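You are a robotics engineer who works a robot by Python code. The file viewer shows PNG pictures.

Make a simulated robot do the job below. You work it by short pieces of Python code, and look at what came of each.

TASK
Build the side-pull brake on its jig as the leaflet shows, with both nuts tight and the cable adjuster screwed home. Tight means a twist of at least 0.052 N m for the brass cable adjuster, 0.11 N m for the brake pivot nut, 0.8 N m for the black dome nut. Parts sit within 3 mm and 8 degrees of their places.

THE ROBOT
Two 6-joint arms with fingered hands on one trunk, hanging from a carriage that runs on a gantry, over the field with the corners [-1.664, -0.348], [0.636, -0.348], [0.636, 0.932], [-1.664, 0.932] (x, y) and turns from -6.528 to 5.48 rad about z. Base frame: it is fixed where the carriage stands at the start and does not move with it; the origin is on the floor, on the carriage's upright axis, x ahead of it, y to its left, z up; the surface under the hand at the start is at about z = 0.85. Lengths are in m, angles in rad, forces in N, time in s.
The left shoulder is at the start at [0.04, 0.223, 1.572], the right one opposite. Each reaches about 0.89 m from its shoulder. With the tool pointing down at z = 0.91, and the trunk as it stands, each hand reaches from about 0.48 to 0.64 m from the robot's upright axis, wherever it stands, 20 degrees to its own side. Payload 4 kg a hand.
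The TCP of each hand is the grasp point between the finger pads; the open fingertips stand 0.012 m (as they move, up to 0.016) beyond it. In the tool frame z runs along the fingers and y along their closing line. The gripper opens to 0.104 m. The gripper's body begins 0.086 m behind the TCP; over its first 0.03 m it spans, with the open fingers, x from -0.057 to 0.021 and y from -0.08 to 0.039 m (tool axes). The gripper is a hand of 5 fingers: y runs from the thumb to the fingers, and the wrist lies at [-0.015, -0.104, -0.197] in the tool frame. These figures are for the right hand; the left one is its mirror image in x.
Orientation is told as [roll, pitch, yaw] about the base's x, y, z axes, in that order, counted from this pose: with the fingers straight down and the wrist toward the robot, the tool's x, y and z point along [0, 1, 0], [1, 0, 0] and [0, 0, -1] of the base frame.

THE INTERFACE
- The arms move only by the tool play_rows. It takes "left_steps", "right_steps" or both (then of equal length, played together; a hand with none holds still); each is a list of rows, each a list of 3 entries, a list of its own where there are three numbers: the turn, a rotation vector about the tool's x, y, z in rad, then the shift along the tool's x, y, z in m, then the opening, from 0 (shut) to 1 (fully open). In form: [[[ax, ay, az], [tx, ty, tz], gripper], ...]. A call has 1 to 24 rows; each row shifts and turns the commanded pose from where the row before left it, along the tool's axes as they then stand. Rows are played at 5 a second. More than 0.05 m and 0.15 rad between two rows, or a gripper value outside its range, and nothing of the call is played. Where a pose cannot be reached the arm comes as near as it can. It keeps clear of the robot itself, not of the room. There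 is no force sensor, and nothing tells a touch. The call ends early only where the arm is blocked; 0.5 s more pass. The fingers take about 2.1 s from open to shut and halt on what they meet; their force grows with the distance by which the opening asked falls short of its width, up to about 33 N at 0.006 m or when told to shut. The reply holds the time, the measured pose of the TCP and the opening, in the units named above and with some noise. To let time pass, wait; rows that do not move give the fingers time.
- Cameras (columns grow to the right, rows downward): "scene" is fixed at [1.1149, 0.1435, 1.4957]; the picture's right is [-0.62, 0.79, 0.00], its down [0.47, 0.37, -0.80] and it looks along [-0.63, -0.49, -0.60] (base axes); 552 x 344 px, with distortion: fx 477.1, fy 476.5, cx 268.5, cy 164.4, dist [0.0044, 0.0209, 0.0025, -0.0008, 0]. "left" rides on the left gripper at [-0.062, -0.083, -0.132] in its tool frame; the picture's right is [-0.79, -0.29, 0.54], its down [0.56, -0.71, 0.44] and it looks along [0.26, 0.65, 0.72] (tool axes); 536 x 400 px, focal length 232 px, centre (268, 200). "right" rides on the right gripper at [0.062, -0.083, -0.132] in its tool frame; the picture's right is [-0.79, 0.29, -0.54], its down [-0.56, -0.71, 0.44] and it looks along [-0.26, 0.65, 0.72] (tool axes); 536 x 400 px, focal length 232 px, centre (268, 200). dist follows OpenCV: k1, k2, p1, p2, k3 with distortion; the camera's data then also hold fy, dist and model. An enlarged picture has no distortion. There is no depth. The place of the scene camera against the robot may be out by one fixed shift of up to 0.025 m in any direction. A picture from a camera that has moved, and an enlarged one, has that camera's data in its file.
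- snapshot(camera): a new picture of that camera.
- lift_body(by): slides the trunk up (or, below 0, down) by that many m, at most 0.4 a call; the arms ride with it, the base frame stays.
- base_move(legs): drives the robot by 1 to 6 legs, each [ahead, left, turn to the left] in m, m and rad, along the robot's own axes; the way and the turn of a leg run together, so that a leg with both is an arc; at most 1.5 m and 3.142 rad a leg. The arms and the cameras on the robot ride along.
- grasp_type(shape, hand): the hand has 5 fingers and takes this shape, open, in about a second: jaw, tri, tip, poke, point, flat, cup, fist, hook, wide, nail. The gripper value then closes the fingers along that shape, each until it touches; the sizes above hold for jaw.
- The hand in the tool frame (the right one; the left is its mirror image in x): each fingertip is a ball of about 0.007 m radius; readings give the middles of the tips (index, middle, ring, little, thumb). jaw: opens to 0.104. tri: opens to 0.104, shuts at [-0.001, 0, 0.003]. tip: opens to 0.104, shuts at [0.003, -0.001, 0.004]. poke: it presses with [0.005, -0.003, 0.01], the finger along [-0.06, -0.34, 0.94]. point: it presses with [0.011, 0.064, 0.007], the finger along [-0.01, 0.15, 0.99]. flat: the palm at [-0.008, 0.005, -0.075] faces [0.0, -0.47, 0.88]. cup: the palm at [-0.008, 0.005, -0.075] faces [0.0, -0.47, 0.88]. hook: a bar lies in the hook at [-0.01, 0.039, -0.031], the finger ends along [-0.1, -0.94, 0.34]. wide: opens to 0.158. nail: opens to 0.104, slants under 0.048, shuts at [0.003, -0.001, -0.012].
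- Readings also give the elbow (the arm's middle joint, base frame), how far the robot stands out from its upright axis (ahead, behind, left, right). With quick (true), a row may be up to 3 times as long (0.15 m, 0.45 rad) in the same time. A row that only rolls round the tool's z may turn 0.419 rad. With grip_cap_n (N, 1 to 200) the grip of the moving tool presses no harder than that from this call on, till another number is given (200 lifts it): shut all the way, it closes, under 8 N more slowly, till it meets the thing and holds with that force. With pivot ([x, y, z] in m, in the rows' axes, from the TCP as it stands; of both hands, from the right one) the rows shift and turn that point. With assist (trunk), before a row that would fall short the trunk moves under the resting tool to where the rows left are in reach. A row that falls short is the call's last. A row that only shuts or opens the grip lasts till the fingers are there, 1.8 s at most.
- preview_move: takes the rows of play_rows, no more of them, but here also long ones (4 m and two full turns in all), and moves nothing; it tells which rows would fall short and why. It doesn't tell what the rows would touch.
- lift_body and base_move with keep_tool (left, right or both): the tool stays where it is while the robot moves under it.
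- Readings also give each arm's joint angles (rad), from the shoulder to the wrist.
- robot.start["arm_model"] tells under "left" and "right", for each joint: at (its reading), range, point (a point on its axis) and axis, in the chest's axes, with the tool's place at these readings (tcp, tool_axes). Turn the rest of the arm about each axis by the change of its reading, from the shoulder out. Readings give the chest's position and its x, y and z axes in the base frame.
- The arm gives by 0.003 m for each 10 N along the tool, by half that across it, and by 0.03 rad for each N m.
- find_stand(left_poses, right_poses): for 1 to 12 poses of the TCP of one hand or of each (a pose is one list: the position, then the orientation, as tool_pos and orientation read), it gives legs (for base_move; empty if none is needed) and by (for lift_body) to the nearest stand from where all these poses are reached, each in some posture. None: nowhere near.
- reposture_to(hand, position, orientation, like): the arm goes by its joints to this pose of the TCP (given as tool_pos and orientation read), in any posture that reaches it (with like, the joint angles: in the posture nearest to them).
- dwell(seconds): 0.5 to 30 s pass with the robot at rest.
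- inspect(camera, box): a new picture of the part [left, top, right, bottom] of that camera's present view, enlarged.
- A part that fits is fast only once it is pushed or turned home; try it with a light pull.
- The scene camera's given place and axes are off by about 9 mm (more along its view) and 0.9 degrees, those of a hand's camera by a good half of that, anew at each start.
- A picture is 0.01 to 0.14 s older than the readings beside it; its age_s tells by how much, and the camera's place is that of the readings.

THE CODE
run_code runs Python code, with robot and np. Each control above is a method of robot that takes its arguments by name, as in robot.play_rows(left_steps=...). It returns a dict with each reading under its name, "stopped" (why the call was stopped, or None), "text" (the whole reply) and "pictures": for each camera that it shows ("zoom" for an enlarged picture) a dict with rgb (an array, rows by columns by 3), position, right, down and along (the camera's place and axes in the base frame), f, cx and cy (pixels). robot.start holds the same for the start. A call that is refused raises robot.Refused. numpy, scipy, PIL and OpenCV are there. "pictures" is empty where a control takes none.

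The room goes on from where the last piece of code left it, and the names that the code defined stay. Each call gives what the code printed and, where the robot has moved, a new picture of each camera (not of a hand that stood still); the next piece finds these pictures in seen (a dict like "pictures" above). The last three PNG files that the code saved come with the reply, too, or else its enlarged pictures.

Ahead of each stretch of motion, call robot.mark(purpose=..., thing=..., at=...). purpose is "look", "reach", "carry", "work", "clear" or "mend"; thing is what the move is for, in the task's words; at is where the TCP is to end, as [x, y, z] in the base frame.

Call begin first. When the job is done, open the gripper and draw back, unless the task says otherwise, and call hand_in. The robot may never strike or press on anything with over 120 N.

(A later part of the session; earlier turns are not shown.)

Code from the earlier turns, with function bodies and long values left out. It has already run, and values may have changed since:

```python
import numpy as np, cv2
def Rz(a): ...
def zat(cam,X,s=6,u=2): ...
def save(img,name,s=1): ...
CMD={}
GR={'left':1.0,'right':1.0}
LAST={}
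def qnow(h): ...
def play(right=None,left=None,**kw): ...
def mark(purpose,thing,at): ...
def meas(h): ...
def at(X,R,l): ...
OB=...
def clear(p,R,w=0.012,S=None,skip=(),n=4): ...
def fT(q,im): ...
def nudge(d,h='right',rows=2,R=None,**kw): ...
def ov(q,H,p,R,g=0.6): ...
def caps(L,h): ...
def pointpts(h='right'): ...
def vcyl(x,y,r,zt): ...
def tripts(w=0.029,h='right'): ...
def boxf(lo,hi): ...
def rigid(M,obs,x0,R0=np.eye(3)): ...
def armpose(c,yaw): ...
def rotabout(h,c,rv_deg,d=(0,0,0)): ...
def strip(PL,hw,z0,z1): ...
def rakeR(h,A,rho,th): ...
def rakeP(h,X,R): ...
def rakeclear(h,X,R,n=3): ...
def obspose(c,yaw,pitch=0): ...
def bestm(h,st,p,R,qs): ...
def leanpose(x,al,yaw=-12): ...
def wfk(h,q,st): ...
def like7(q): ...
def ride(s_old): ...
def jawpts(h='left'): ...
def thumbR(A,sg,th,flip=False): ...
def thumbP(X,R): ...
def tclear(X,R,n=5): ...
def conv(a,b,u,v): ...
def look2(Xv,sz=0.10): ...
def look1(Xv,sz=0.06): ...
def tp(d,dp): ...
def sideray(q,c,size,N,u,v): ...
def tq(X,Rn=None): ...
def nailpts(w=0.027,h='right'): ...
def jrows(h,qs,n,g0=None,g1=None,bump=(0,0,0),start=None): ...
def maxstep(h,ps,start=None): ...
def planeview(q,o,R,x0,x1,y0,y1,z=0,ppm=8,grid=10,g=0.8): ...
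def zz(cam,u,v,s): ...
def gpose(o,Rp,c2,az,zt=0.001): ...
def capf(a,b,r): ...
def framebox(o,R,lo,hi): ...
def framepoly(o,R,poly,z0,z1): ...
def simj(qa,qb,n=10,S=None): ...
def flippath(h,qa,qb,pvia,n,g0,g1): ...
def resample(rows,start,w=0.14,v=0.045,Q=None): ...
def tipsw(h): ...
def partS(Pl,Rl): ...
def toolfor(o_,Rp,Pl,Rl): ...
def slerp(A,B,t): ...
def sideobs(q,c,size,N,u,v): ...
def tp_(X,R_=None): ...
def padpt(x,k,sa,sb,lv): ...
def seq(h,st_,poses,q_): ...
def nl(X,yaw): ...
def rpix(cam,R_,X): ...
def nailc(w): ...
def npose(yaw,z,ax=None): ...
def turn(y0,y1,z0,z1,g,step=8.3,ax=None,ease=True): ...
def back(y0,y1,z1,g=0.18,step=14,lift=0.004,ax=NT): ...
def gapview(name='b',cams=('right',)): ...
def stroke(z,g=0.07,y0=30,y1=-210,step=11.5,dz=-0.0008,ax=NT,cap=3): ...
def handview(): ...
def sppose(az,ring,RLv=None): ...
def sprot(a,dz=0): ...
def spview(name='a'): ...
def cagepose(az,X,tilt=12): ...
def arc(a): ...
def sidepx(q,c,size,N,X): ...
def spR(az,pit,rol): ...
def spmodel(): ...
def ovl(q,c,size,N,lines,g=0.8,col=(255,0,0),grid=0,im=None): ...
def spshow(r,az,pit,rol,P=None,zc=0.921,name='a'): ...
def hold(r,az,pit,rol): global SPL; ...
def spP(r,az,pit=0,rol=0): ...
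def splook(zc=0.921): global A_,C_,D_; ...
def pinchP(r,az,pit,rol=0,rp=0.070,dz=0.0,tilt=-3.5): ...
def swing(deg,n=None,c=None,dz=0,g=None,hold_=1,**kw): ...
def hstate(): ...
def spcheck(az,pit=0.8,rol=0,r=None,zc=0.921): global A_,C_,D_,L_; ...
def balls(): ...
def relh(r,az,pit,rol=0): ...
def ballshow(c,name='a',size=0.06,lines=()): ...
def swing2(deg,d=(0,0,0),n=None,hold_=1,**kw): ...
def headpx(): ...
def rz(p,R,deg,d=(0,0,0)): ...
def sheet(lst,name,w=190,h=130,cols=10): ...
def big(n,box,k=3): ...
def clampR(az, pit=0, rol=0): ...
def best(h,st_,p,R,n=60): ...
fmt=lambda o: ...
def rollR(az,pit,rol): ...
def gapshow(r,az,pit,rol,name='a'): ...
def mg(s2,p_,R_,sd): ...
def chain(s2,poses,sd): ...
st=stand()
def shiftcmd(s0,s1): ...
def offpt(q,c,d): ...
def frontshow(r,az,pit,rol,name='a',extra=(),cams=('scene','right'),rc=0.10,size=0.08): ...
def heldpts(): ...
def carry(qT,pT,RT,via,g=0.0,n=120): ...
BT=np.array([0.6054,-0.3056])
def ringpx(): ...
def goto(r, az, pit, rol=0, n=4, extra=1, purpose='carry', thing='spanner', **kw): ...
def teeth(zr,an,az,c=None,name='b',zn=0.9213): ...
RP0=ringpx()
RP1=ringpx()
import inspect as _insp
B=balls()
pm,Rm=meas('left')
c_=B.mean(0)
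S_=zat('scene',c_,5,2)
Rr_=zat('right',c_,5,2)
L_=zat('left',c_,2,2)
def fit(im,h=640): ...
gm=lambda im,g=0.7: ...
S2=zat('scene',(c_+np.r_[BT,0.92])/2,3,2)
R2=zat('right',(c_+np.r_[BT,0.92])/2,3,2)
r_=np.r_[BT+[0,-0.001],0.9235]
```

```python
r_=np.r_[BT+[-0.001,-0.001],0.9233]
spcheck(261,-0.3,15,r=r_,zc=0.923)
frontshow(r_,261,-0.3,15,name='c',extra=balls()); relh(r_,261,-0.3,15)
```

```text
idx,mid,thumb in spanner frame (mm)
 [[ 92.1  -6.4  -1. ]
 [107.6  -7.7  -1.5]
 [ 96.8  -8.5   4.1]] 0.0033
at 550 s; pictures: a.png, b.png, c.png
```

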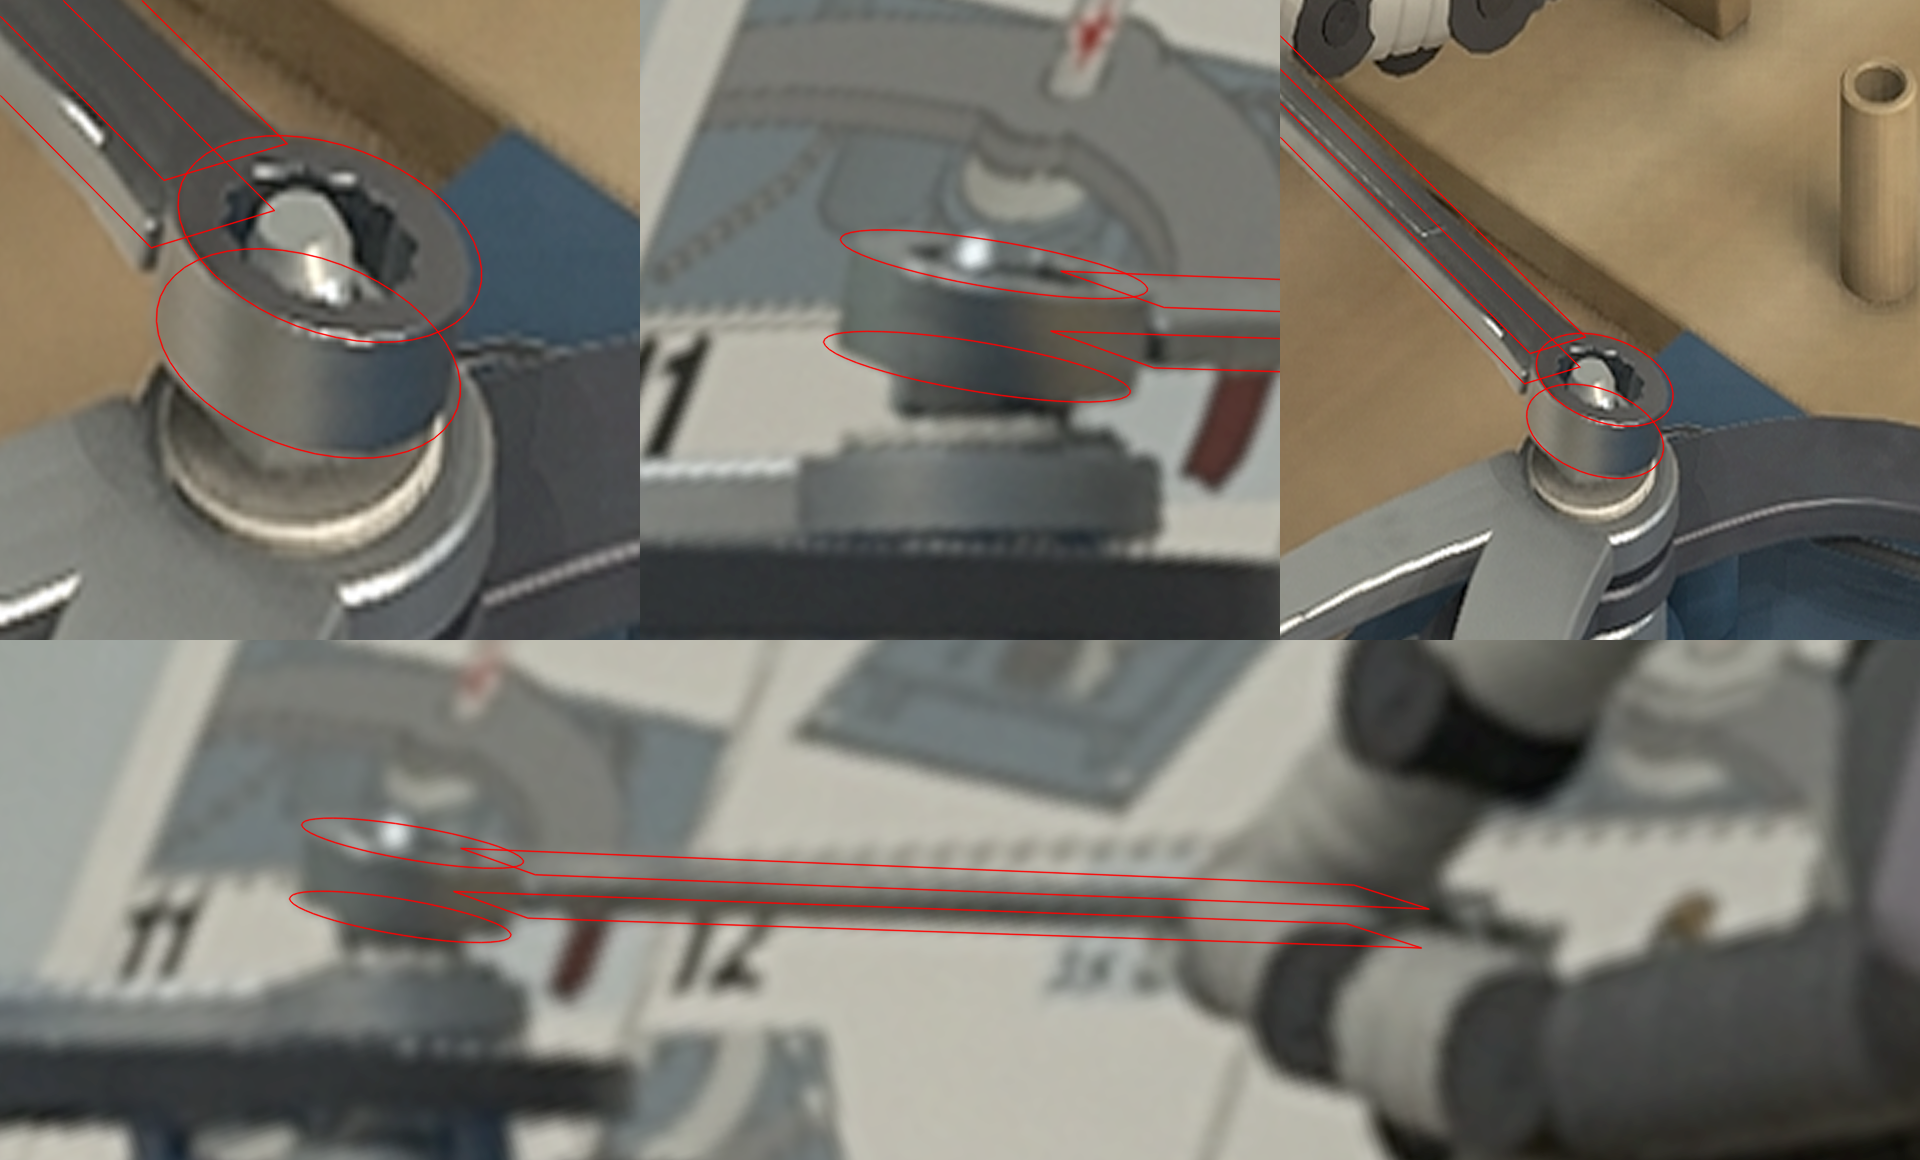

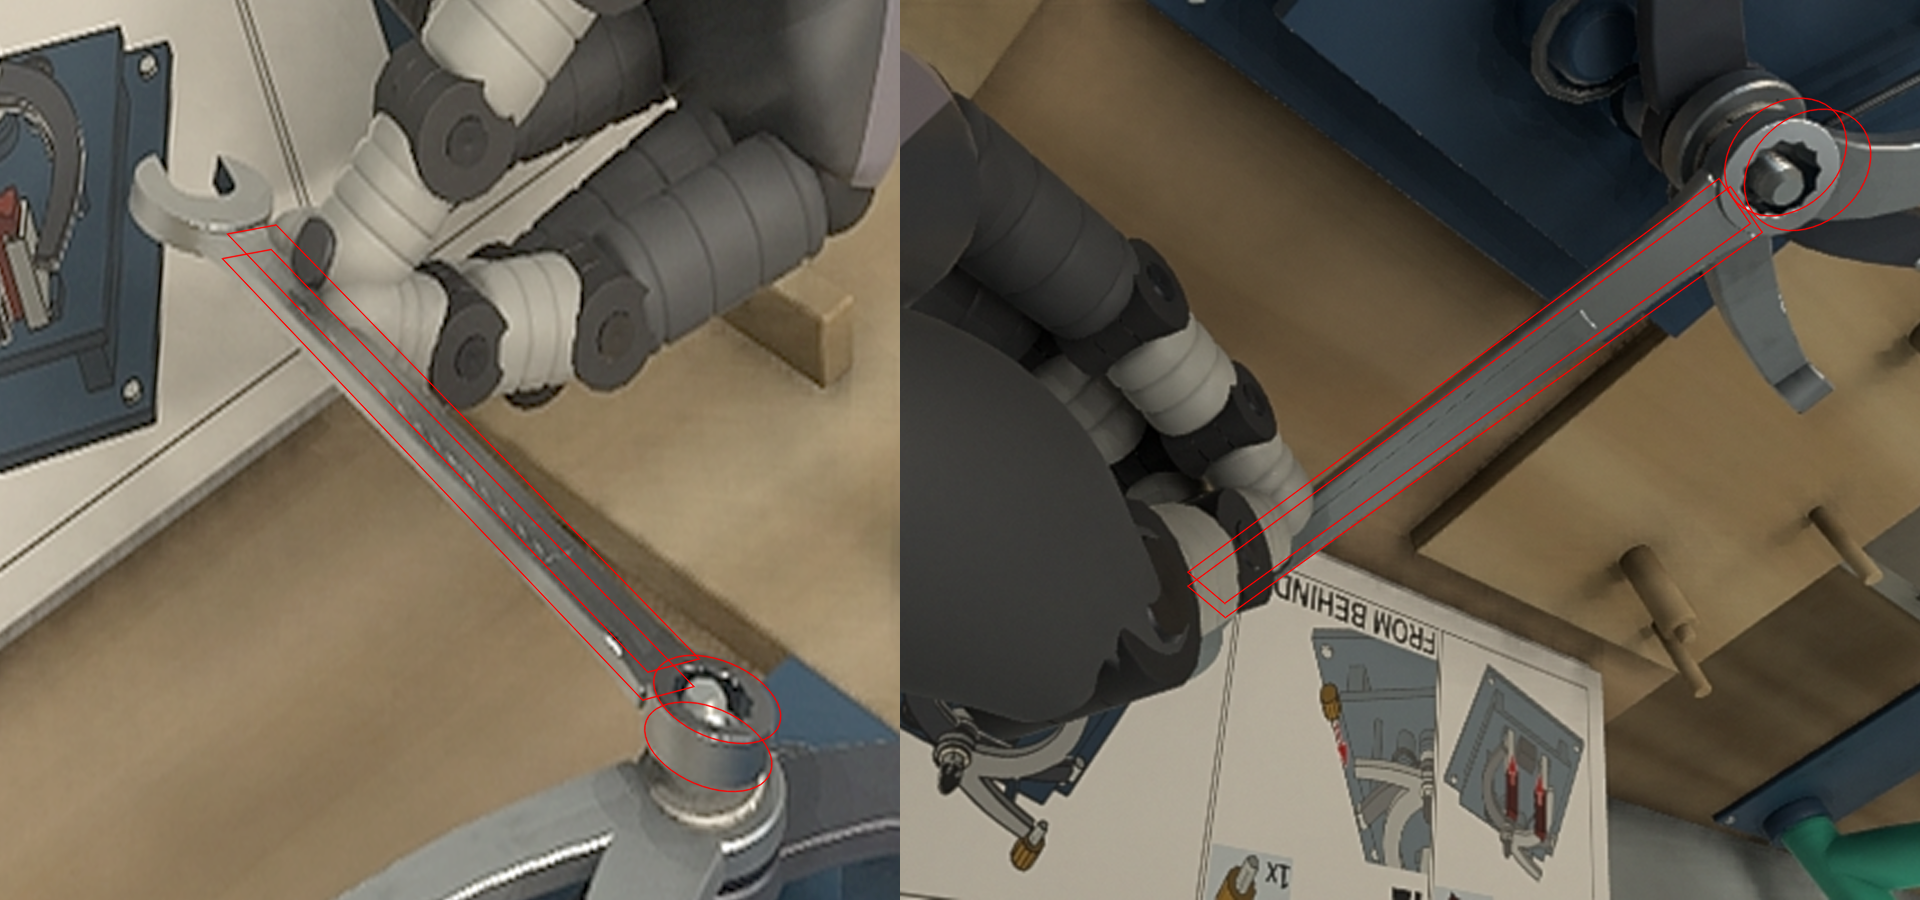

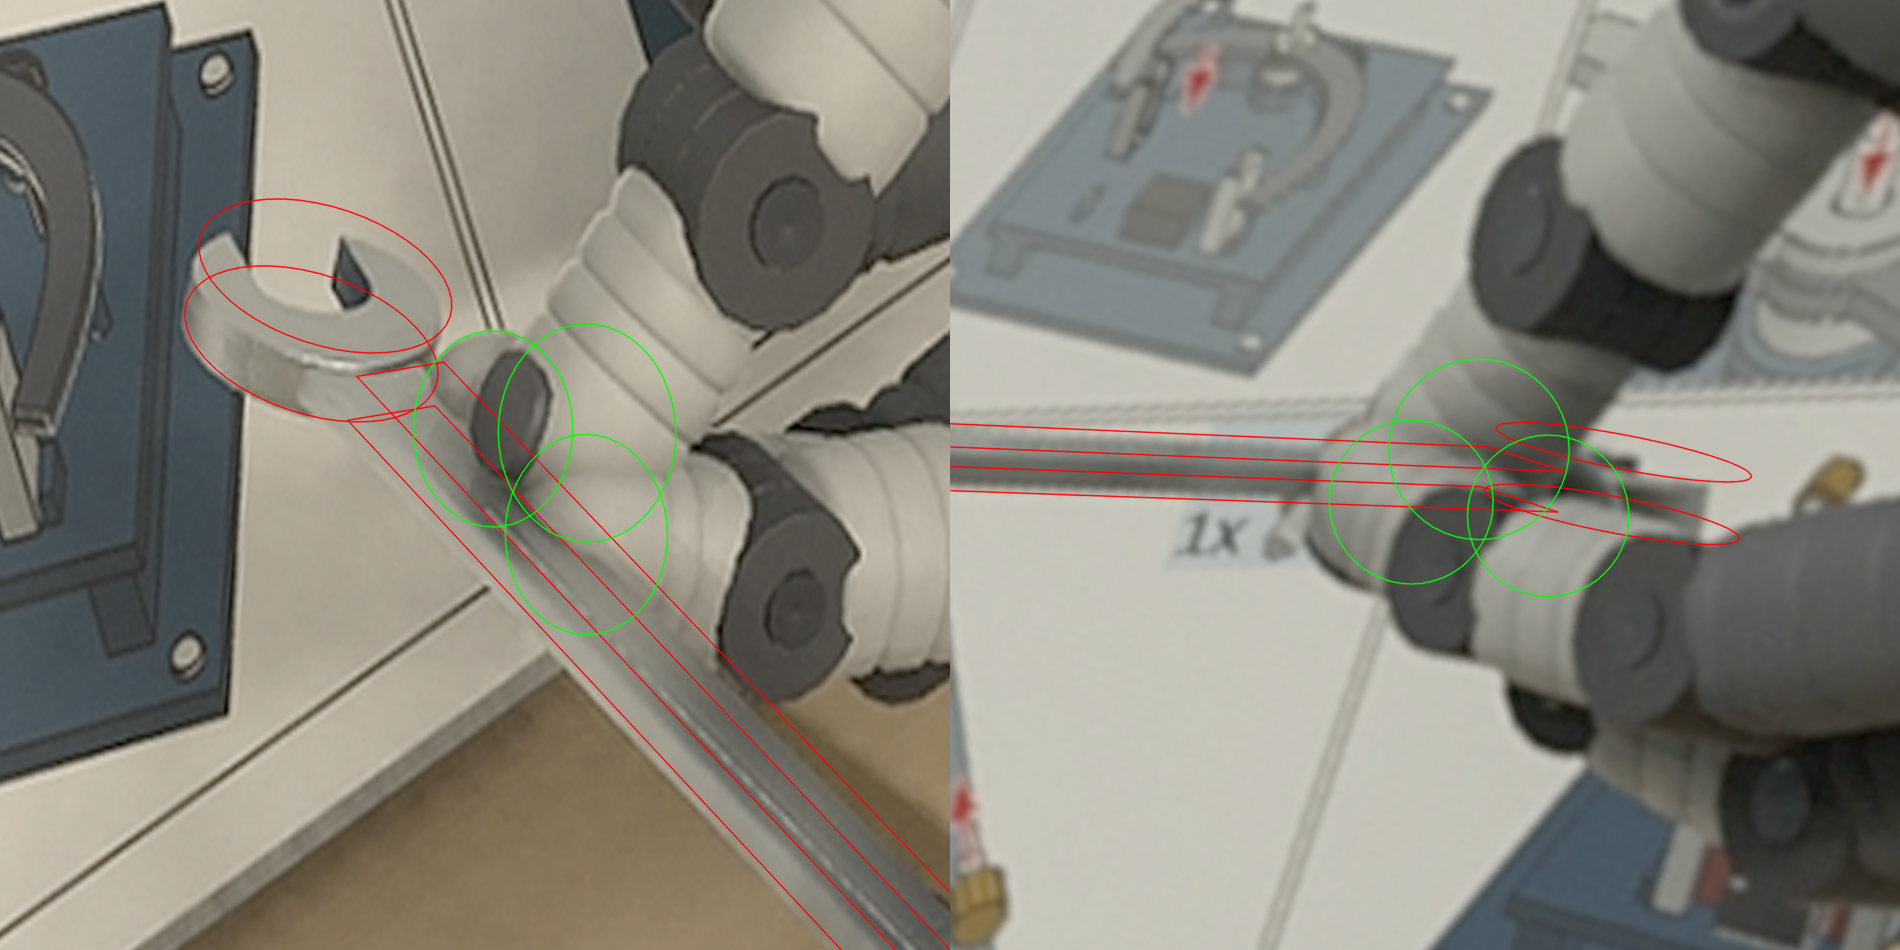

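```python
pm,Rm=meas('left'); rs=pm+Rm@SPL[0]; Rs=Rm@SPL[1]
print('SPL pred ring',rs.round(4),'az',np.degrees(np.arctan2(Rs[1,0],Rs[0,0]))%360,'pit',np.degrees(-np.arcsin(Rs[2,0])),'rol',np.degrees(np.arctan2(Rs[2,1],Rs[2,2])))
print('handle centre at r=96 in tool frame (old)',((SPL[0]+SPL[1]@[0.096,0,0])*1000).round(1))
r_=np.array([0.6046,-0.3068,0.9233]); Rn=spR(262,0.3,13)
print('now',(Rm.T@(r_+Rn@[0.096,0,0]-pm)*1000).round(1))
print(LAST['left_fingertips'],LAST['left_width'])
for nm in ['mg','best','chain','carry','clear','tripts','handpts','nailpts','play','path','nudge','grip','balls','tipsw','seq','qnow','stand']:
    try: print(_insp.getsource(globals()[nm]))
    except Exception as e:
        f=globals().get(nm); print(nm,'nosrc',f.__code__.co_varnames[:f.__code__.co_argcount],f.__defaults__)
print(OB)
```

```text
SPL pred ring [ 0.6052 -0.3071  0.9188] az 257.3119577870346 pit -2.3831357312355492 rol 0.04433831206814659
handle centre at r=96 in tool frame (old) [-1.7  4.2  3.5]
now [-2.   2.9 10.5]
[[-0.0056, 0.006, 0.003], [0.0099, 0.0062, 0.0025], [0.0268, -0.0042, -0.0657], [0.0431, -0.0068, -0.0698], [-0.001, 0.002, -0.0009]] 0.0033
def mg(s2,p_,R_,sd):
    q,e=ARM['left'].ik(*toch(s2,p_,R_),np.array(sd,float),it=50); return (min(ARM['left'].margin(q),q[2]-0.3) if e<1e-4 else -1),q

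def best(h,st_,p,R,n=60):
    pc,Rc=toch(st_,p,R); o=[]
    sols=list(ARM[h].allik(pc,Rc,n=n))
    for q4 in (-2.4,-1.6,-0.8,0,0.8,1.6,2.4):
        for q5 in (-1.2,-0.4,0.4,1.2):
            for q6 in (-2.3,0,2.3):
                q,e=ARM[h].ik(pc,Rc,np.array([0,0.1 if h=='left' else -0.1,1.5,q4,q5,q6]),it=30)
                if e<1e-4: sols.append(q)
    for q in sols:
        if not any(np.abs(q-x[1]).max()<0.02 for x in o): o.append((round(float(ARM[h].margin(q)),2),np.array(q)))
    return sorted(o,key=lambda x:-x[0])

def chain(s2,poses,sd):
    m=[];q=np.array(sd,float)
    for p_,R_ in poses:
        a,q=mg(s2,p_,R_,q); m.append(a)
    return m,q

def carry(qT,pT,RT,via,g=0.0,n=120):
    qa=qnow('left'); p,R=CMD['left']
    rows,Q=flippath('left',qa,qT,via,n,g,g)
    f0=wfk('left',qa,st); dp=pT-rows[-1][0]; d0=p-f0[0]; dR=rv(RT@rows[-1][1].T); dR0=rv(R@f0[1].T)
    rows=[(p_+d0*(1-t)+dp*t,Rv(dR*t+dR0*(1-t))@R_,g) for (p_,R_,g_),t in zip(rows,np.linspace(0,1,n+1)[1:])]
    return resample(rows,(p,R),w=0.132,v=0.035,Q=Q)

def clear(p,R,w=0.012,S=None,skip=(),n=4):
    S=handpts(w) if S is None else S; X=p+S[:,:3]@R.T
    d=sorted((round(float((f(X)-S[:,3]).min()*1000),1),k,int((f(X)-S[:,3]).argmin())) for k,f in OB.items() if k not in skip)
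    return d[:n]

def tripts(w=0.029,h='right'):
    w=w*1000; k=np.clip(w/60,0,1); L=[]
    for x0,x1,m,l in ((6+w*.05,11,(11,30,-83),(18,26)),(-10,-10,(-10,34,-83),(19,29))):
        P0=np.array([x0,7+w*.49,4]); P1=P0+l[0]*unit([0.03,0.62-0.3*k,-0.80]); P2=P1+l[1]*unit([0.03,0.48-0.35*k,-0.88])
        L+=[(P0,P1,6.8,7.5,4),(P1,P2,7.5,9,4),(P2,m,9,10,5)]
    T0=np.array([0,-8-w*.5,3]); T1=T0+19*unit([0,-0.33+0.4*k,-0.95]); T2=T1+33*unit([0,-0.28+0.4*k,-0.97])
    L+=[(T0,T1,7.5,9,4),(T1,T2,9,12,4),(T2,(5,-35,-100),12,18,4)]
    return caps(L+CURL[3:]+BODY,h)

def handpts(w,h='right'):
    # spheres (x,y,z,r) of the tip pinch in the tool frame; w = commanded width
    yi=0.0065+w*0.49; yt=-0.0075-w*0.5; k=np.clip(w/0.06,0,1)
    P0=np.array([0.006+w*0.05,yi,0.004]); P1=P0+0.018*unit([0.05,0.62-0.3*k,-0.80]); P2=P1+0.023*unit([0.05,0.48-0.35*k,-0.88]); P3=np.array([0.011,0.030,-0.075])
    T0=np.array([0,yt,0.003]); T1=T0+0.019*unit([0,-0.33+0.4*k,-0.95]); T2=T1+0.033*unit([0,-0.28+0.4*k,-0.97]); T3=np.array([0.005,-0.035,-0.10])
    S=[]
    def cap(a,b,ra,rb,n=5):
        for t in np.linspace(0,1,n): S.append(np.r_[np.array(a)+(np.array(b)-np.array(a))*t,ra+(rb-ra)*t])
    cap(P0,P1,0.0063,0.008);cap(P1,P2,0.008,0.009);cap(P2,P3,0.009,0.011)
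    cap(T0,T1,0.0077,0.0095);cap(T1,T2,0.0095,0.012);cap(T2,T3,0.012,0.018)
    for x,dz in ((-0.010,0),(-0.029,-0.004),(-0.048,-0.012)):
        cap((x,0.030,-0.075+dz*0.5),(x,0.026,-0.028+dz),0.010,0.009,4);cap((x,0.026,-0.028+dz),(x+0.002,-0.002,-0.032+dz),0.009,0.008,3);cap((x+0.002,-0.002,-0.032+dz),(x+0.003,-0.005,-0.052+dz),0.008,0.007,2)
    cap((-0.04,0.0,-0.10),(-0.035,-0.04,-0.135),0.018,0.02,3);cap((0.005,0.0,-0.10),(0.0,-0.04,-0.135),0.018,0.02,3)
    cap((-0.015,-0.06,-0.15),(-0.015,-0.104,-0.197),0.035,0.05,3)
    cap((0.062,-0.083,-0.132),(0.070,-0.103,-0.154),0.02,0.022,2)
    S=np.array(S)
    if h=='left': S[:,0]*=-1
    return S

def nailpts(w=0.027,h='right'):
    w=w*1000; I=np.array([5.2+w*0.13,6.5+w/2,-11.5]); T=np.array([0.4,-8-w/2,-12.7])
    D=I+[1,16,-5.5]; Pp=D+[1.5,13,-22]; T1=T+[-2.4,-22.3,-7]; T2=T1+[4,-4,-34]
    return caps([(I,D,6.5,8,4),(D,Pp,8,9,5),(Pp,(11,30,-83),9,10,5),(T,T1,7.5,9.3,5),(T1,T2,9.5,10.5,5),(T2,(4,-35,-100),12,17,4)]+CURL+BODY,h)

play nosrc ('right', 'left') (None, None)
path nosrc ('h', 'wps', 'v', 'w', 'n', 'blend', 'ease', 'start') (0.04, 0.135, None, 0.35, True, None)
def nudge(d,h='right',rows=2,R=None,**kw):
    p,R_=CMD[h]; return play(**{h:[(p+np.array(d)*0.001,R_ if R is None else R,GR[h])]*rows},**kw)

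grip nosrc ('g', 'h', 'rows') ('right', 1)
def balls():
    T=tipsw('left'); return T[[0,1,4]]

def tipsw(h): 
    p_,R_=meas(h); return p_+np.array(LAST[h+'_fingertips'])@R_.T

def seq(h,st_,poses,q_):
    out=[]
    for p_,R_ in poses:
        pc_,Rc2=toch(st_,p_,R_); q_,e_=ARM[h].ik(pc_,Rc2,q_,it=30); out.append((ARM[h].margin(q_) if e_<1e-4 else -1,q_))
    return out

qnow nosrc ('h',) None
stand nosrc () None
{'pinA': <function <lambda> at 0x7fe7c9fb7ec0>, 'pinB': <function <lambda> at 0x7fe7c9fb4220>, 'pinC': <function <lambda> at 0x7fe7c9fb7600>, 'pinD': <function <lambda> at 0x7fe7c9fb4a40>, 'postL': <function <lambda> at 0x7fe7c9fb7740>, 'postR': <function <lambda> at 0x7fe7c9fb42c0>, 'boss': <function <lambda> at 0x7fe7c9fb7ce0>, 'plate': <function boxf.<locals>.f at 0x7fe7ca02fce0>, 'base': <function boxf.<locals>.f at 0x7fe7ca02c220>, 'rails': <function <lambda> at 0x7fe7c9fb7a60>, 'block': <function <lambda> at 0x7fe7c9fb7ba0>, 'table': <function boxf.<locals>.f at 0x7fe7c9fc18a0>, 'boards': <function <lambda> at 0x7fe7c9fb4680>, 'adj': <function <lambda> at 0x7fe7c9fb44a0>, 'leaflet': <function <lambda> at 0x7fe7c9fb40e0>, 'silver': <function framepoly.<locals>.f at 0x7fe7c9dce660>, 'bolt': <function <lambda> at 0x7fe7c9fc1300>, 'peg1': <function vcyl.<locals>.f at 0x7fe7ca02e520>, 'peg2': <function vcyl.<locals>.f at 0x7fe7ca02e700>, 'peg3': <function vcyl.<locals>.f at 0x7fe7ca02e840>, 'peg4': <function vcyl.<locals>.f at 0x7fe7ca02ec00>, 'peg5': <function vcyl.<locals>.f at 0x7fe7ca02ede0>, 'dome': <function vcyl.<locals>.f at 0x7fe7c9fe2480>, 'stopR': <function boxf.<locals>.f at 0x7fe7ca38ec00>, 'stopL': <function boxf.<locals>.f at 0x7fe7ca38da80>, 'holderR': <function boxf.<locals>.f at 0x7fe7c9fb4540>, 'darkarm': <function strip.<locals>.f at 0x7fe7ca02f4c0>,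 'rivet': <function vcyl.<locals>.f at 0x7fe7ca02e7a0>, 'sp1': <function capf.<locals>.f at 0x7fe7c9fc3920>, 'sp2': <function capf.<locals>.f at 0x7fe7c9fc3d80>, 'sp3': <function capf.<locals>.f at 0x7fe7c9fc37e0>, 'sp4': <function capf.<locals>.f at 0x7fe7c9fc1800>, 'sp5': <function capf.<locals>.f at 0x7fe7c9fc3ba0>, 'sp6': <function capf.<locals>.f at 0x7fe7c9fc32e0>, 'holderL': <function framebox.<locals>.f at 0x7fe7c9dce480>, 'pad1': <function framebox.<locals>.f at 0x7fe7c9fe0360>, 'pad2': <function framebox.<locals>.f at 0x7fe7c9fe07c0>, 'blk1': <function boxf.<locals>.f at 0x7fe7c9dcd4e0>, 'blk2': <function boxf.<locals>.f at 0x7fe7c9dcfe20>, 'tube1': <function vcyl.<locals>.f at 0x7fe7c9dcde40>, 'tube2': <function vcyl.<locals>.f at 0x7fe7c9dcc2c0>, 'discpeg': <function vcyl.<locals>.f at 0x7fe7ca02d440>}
at 550 s; pictures: none, as the robot has not moved
```

```python
p,R=CMD['left']; c=np.r_[BT,0]; Q=Rz(np.radians(-1.5)); p1=c+Q@(p-c)+[0,0.0008,0]
mark('mend','spanner',p1); play(left=[((p+p1)/2,slerp(R,Q@R,0.5),GR['left']),(p1,Q@R,GR['left']),(p1,Q@R,GR['left'])])
r_=np.array([0.6046,-0.3068,0.9233]); spshow_args=(r_,262,0.3,13)
spcheck(262,0.3,13,r=r_,zc=0.923); frontshow(r_,262,0.3,13,name='c',extra=balls()); relh(r_,262,0.3,13); hstate()
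```

```text
left t=550.6 pos [ 0.5785 -0.3999  0.9284] rpy [-13.2  79.7 154.4] w 0.0027 err mm [0.1 2.5 2.1] deg [-0.06 -0.05  0.26] q [ 0.62  0.01  0.41 -0.82 -1.19 -1.23] zc 1.4733
idx,mid,thumb in spanner frame (mm)
 [[ 90.1 -10.4   1.7]
 [105.5 -12.2   1.5]
 [ 94.6 -12.8   6.9]] 0.0027
az cmd 254.44 tcp 254.08 idx 255.06 mid 255.12 thumb 253.32 lag mm -0.63 z [0.9222 0.9214 0.9266] w 0.0027 [[-0.0056, 0.006, 0.003], [0.0099, 0.0062, 0.0025], [-0.001, 0.002, -0.0009]]
at 551 s; pictures: scene, a.png, b.png, c.png
```

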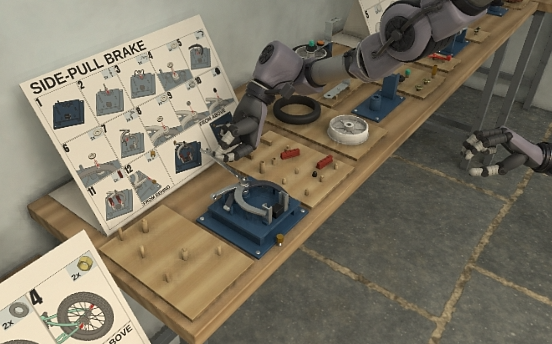

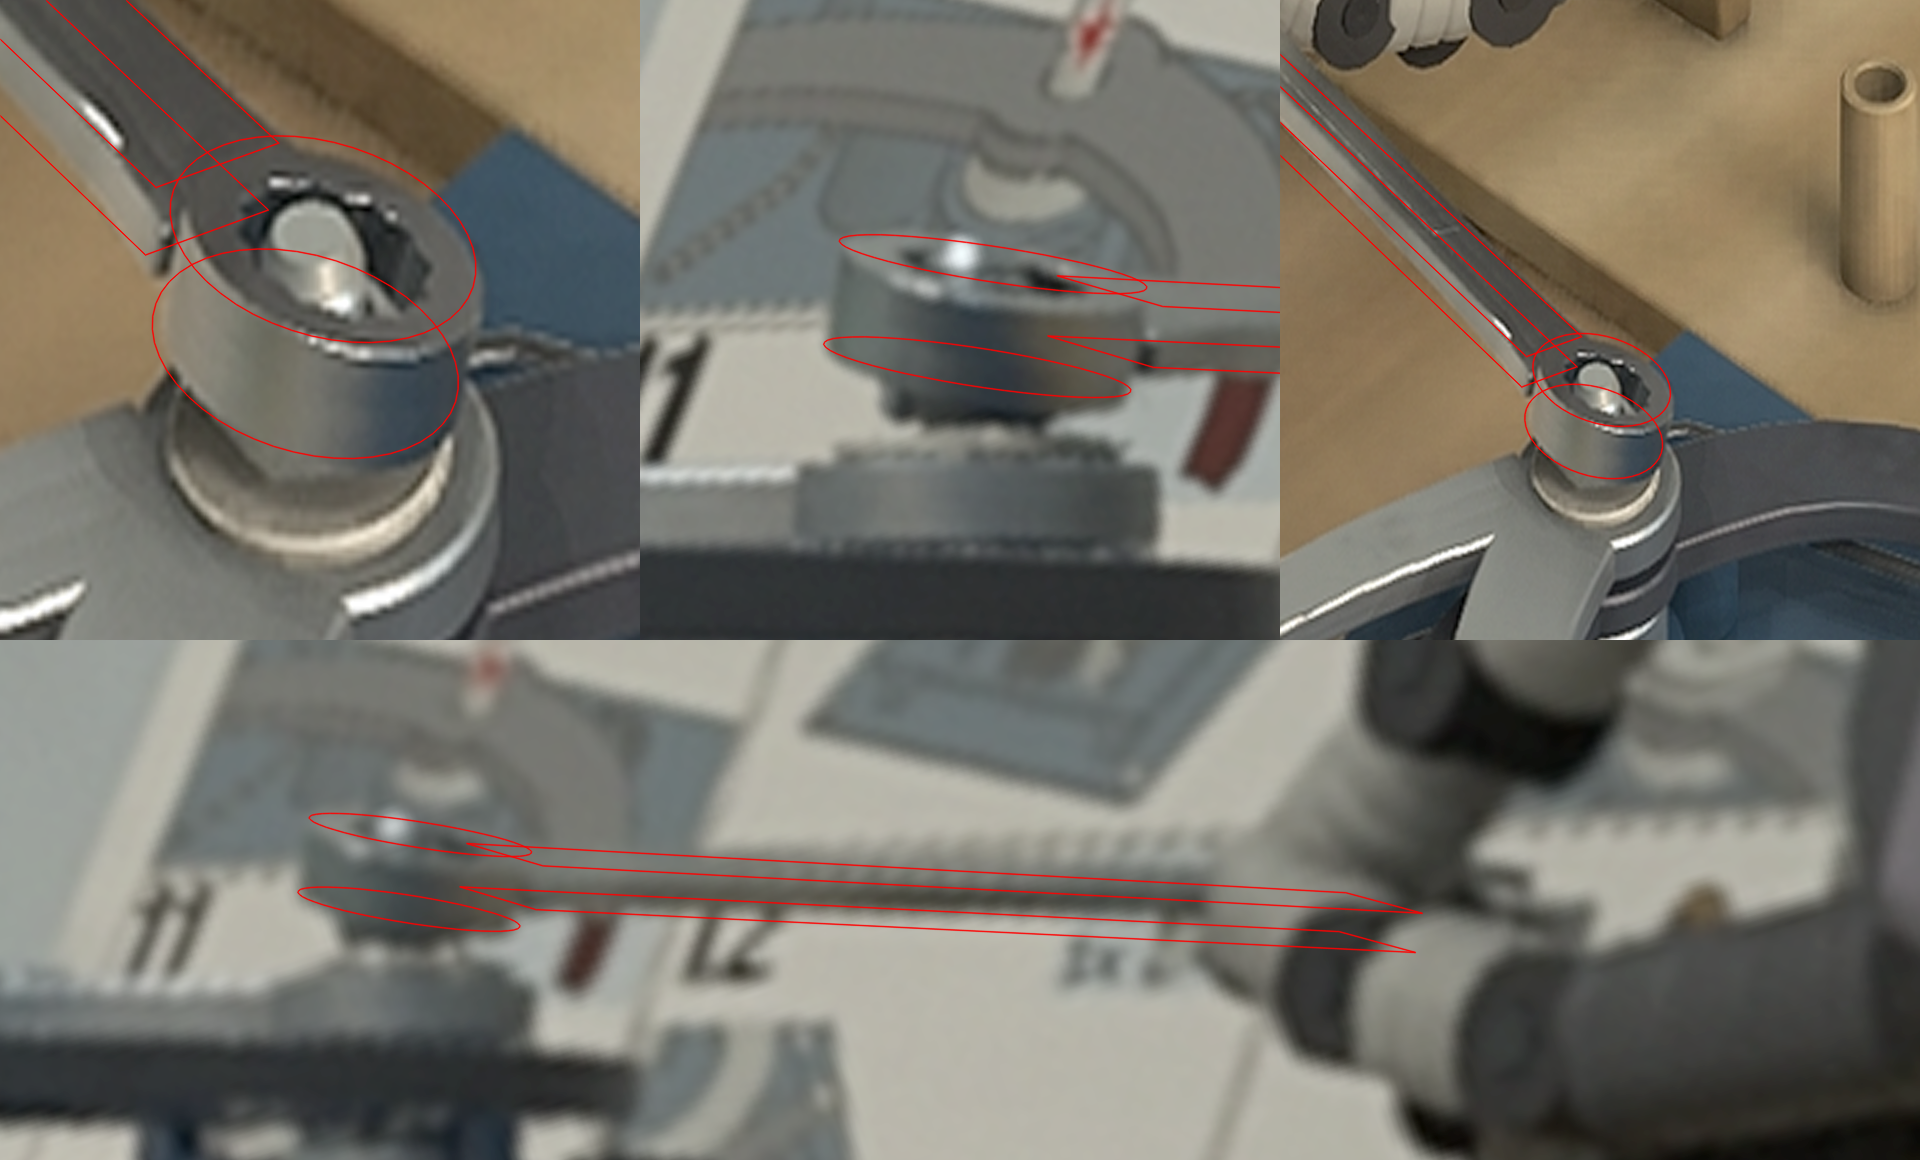

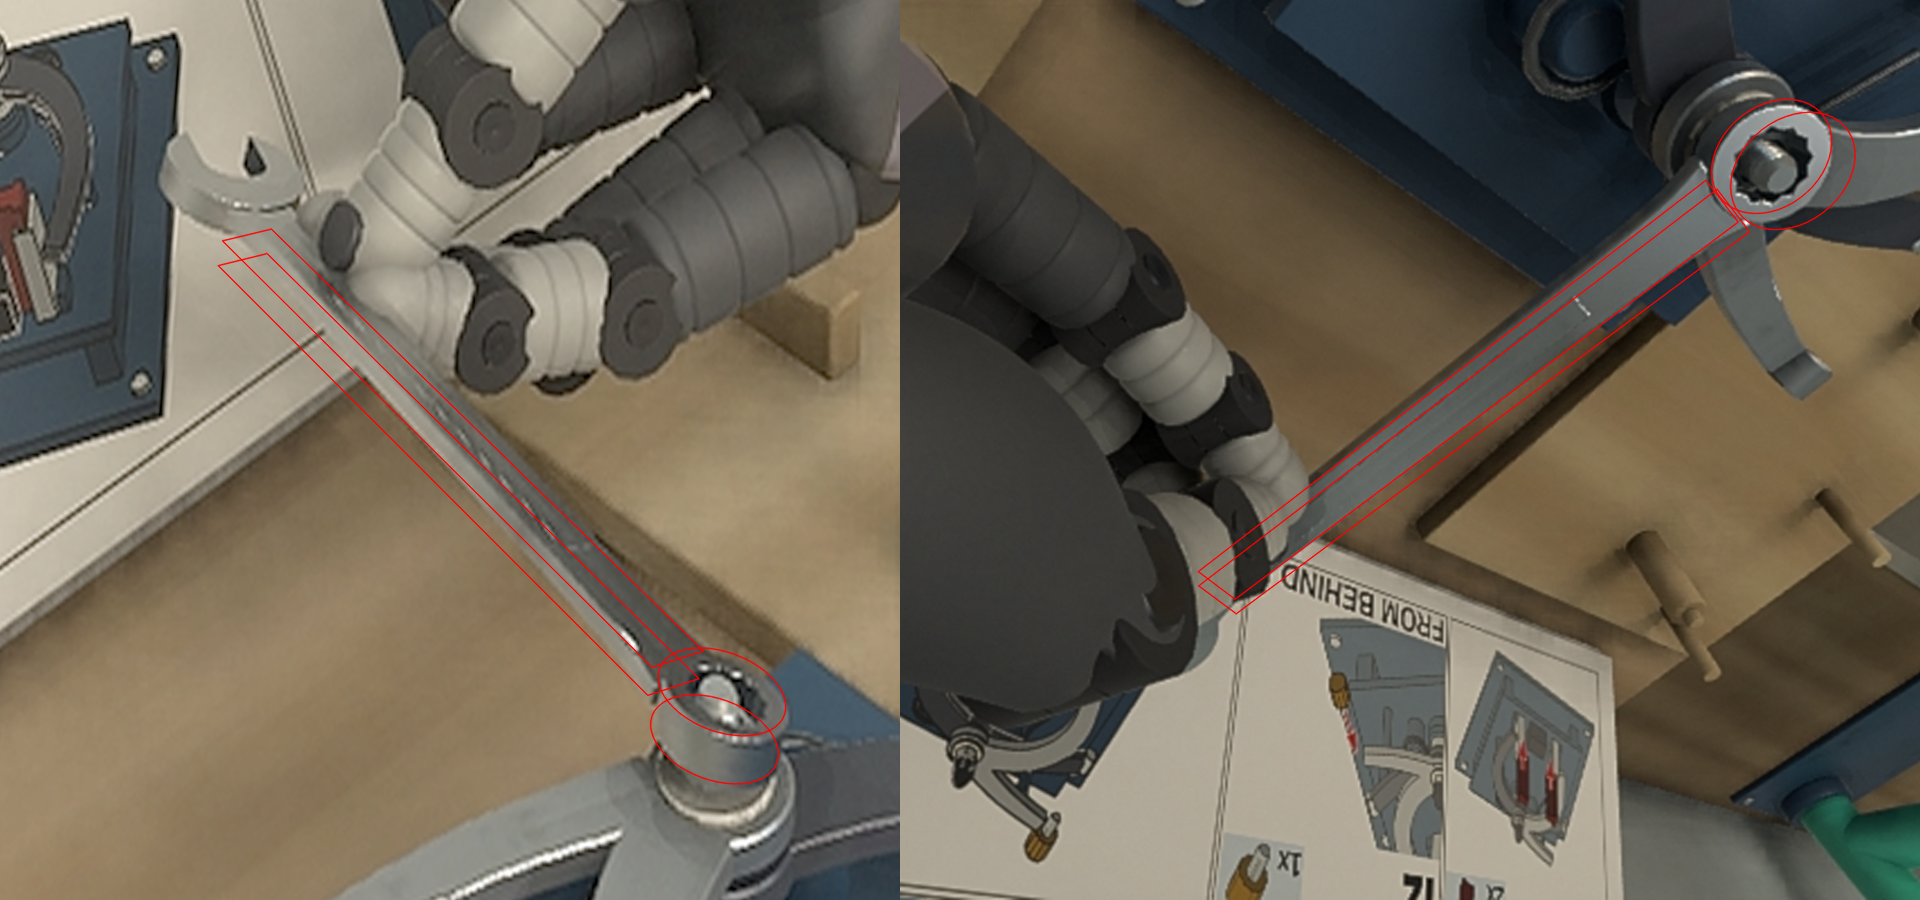

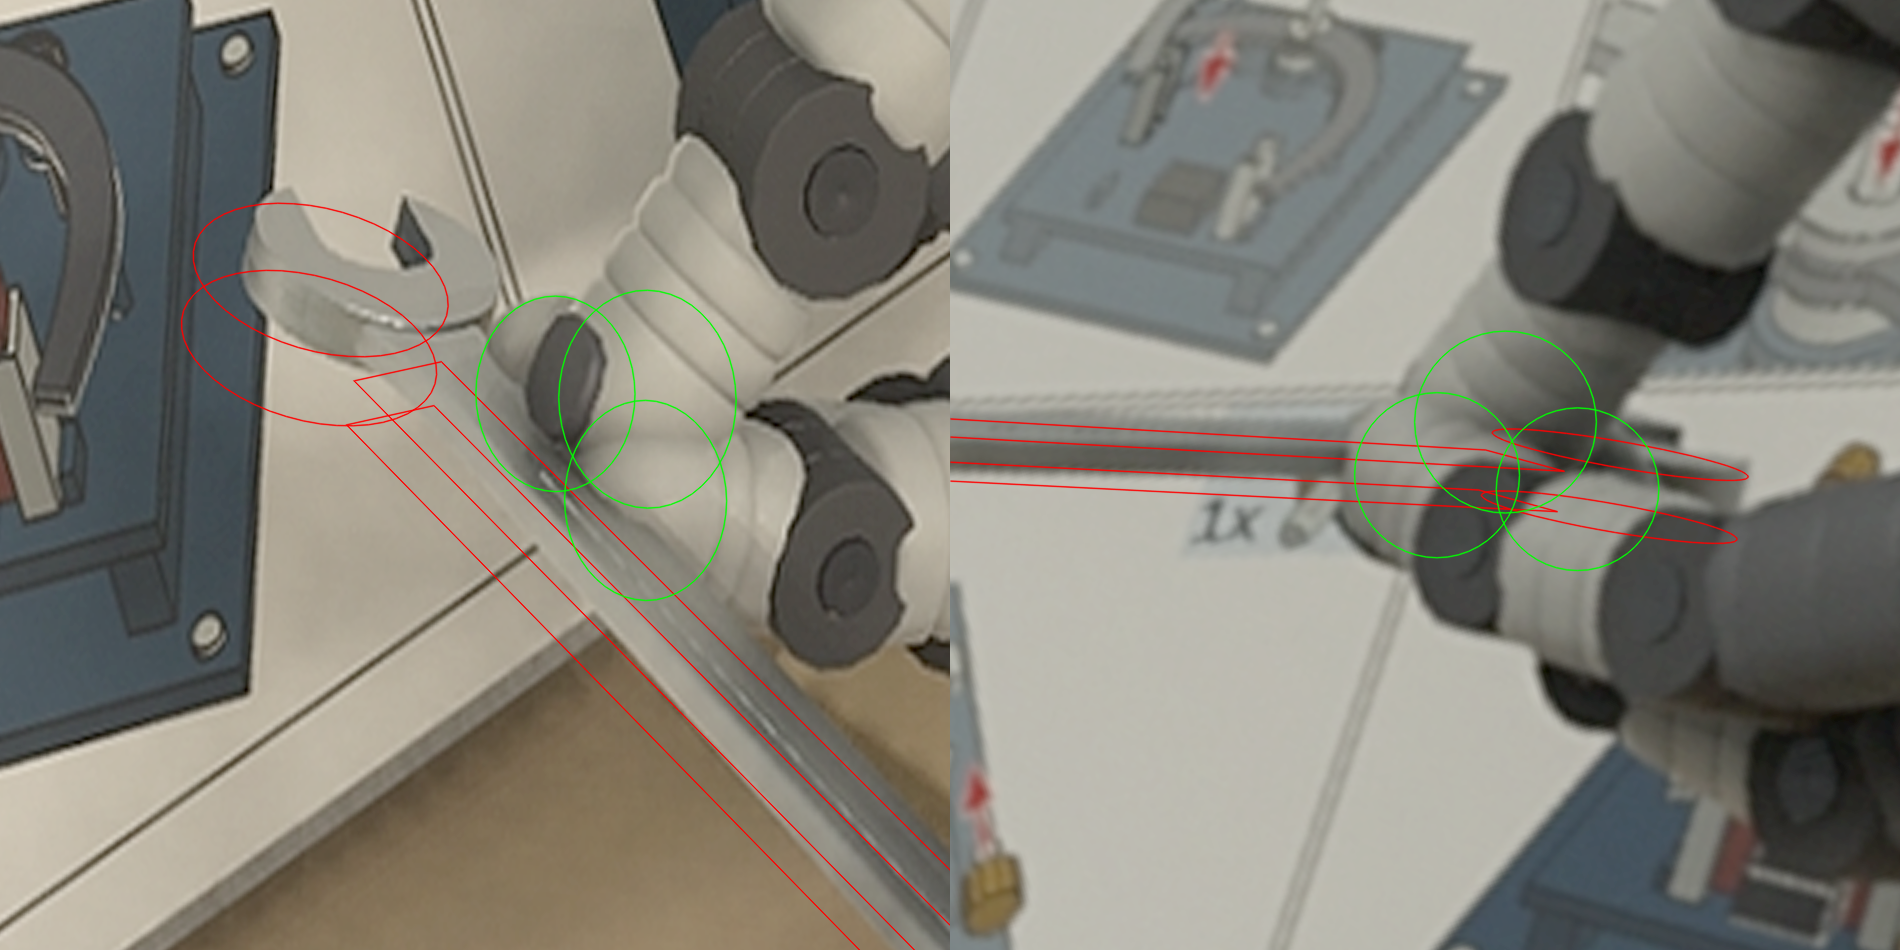

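```python
r_=np.array([0.6046,-0.3056,0.9227]); a_=(259.8,-1.2,11)
spshow(r_,*a_,zc=0.923); frontshow(r_,*a_,name='c',extra=balls()); relh(r_,*a_)
hold(r_,*a_)
q_=qnow('left')
for rol in (11,5,0):
    P_=[spP(np.r_[BT,0.9200],az,-2,rol) for az in (259,257,250,240,230,220,210,200,190,180,170,160,150)]
    print(rol,np.round(chain(st,P_,q_)[0],2),[clear(p_,R_,S=tripts(0.0,'left'),n=1)[0][:2] for p_,R_ in P_[4:]])
```

```text
idx,mid,thumb in spanner frame (mm)
 [[ 91.6  -7.2  -1.1]
 [107.   -8.5  -1.9]
 [ 96.3  -9.6   3.8]] 0.0027
11 [ 0.16  0.17  0.16  0.13  0.12  0.11  0.12  0.14  0.18  0.15 -1.   -1.   -1.  ] [(4.2, 'tube2'), (7.3, 'tube2'), (14.3, 'tube2'), (20.9, 'peg4'), (22.2, 'peg4'), (22.6, 'peg1'), (20.0, 'darkarm'), (9.5, 'darkarm'), (1.2, 'darkarm')]
5 [ 0.2   0.19  0.17  0.15  0.13  0.13  0.13  0.15  0.2   0.09 -1.   -1.   -1.  ] [(9.5, 'tube2'), (12.3, 'tube2'), (17.7, 'tube2'), (24.5, 'tube2'), (28.0, 'peg4'), (28.7, 'peg1'), (20.3, 'darkarm'), (10.2, 'darkarm'), (1.8, 'darkarm')]
0 [ 0.21  0.21  0.19  0.17  0.15  0.14  0.15  0.17  0.21  0.07 -1.   -1.   -1.  ] [(14.2, 'tube2'), (16.2, 'tube2'), (20.0, 'tube2'), (25.8, 'tube2'), (32.4, 'peg4'), (29.5, 'darkarm'), (21.1, 'darkarm'), (11.4, 'darkarm'), (2.0, 'darkarm')]
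at 551 s; pictures: a.png, c.png
```

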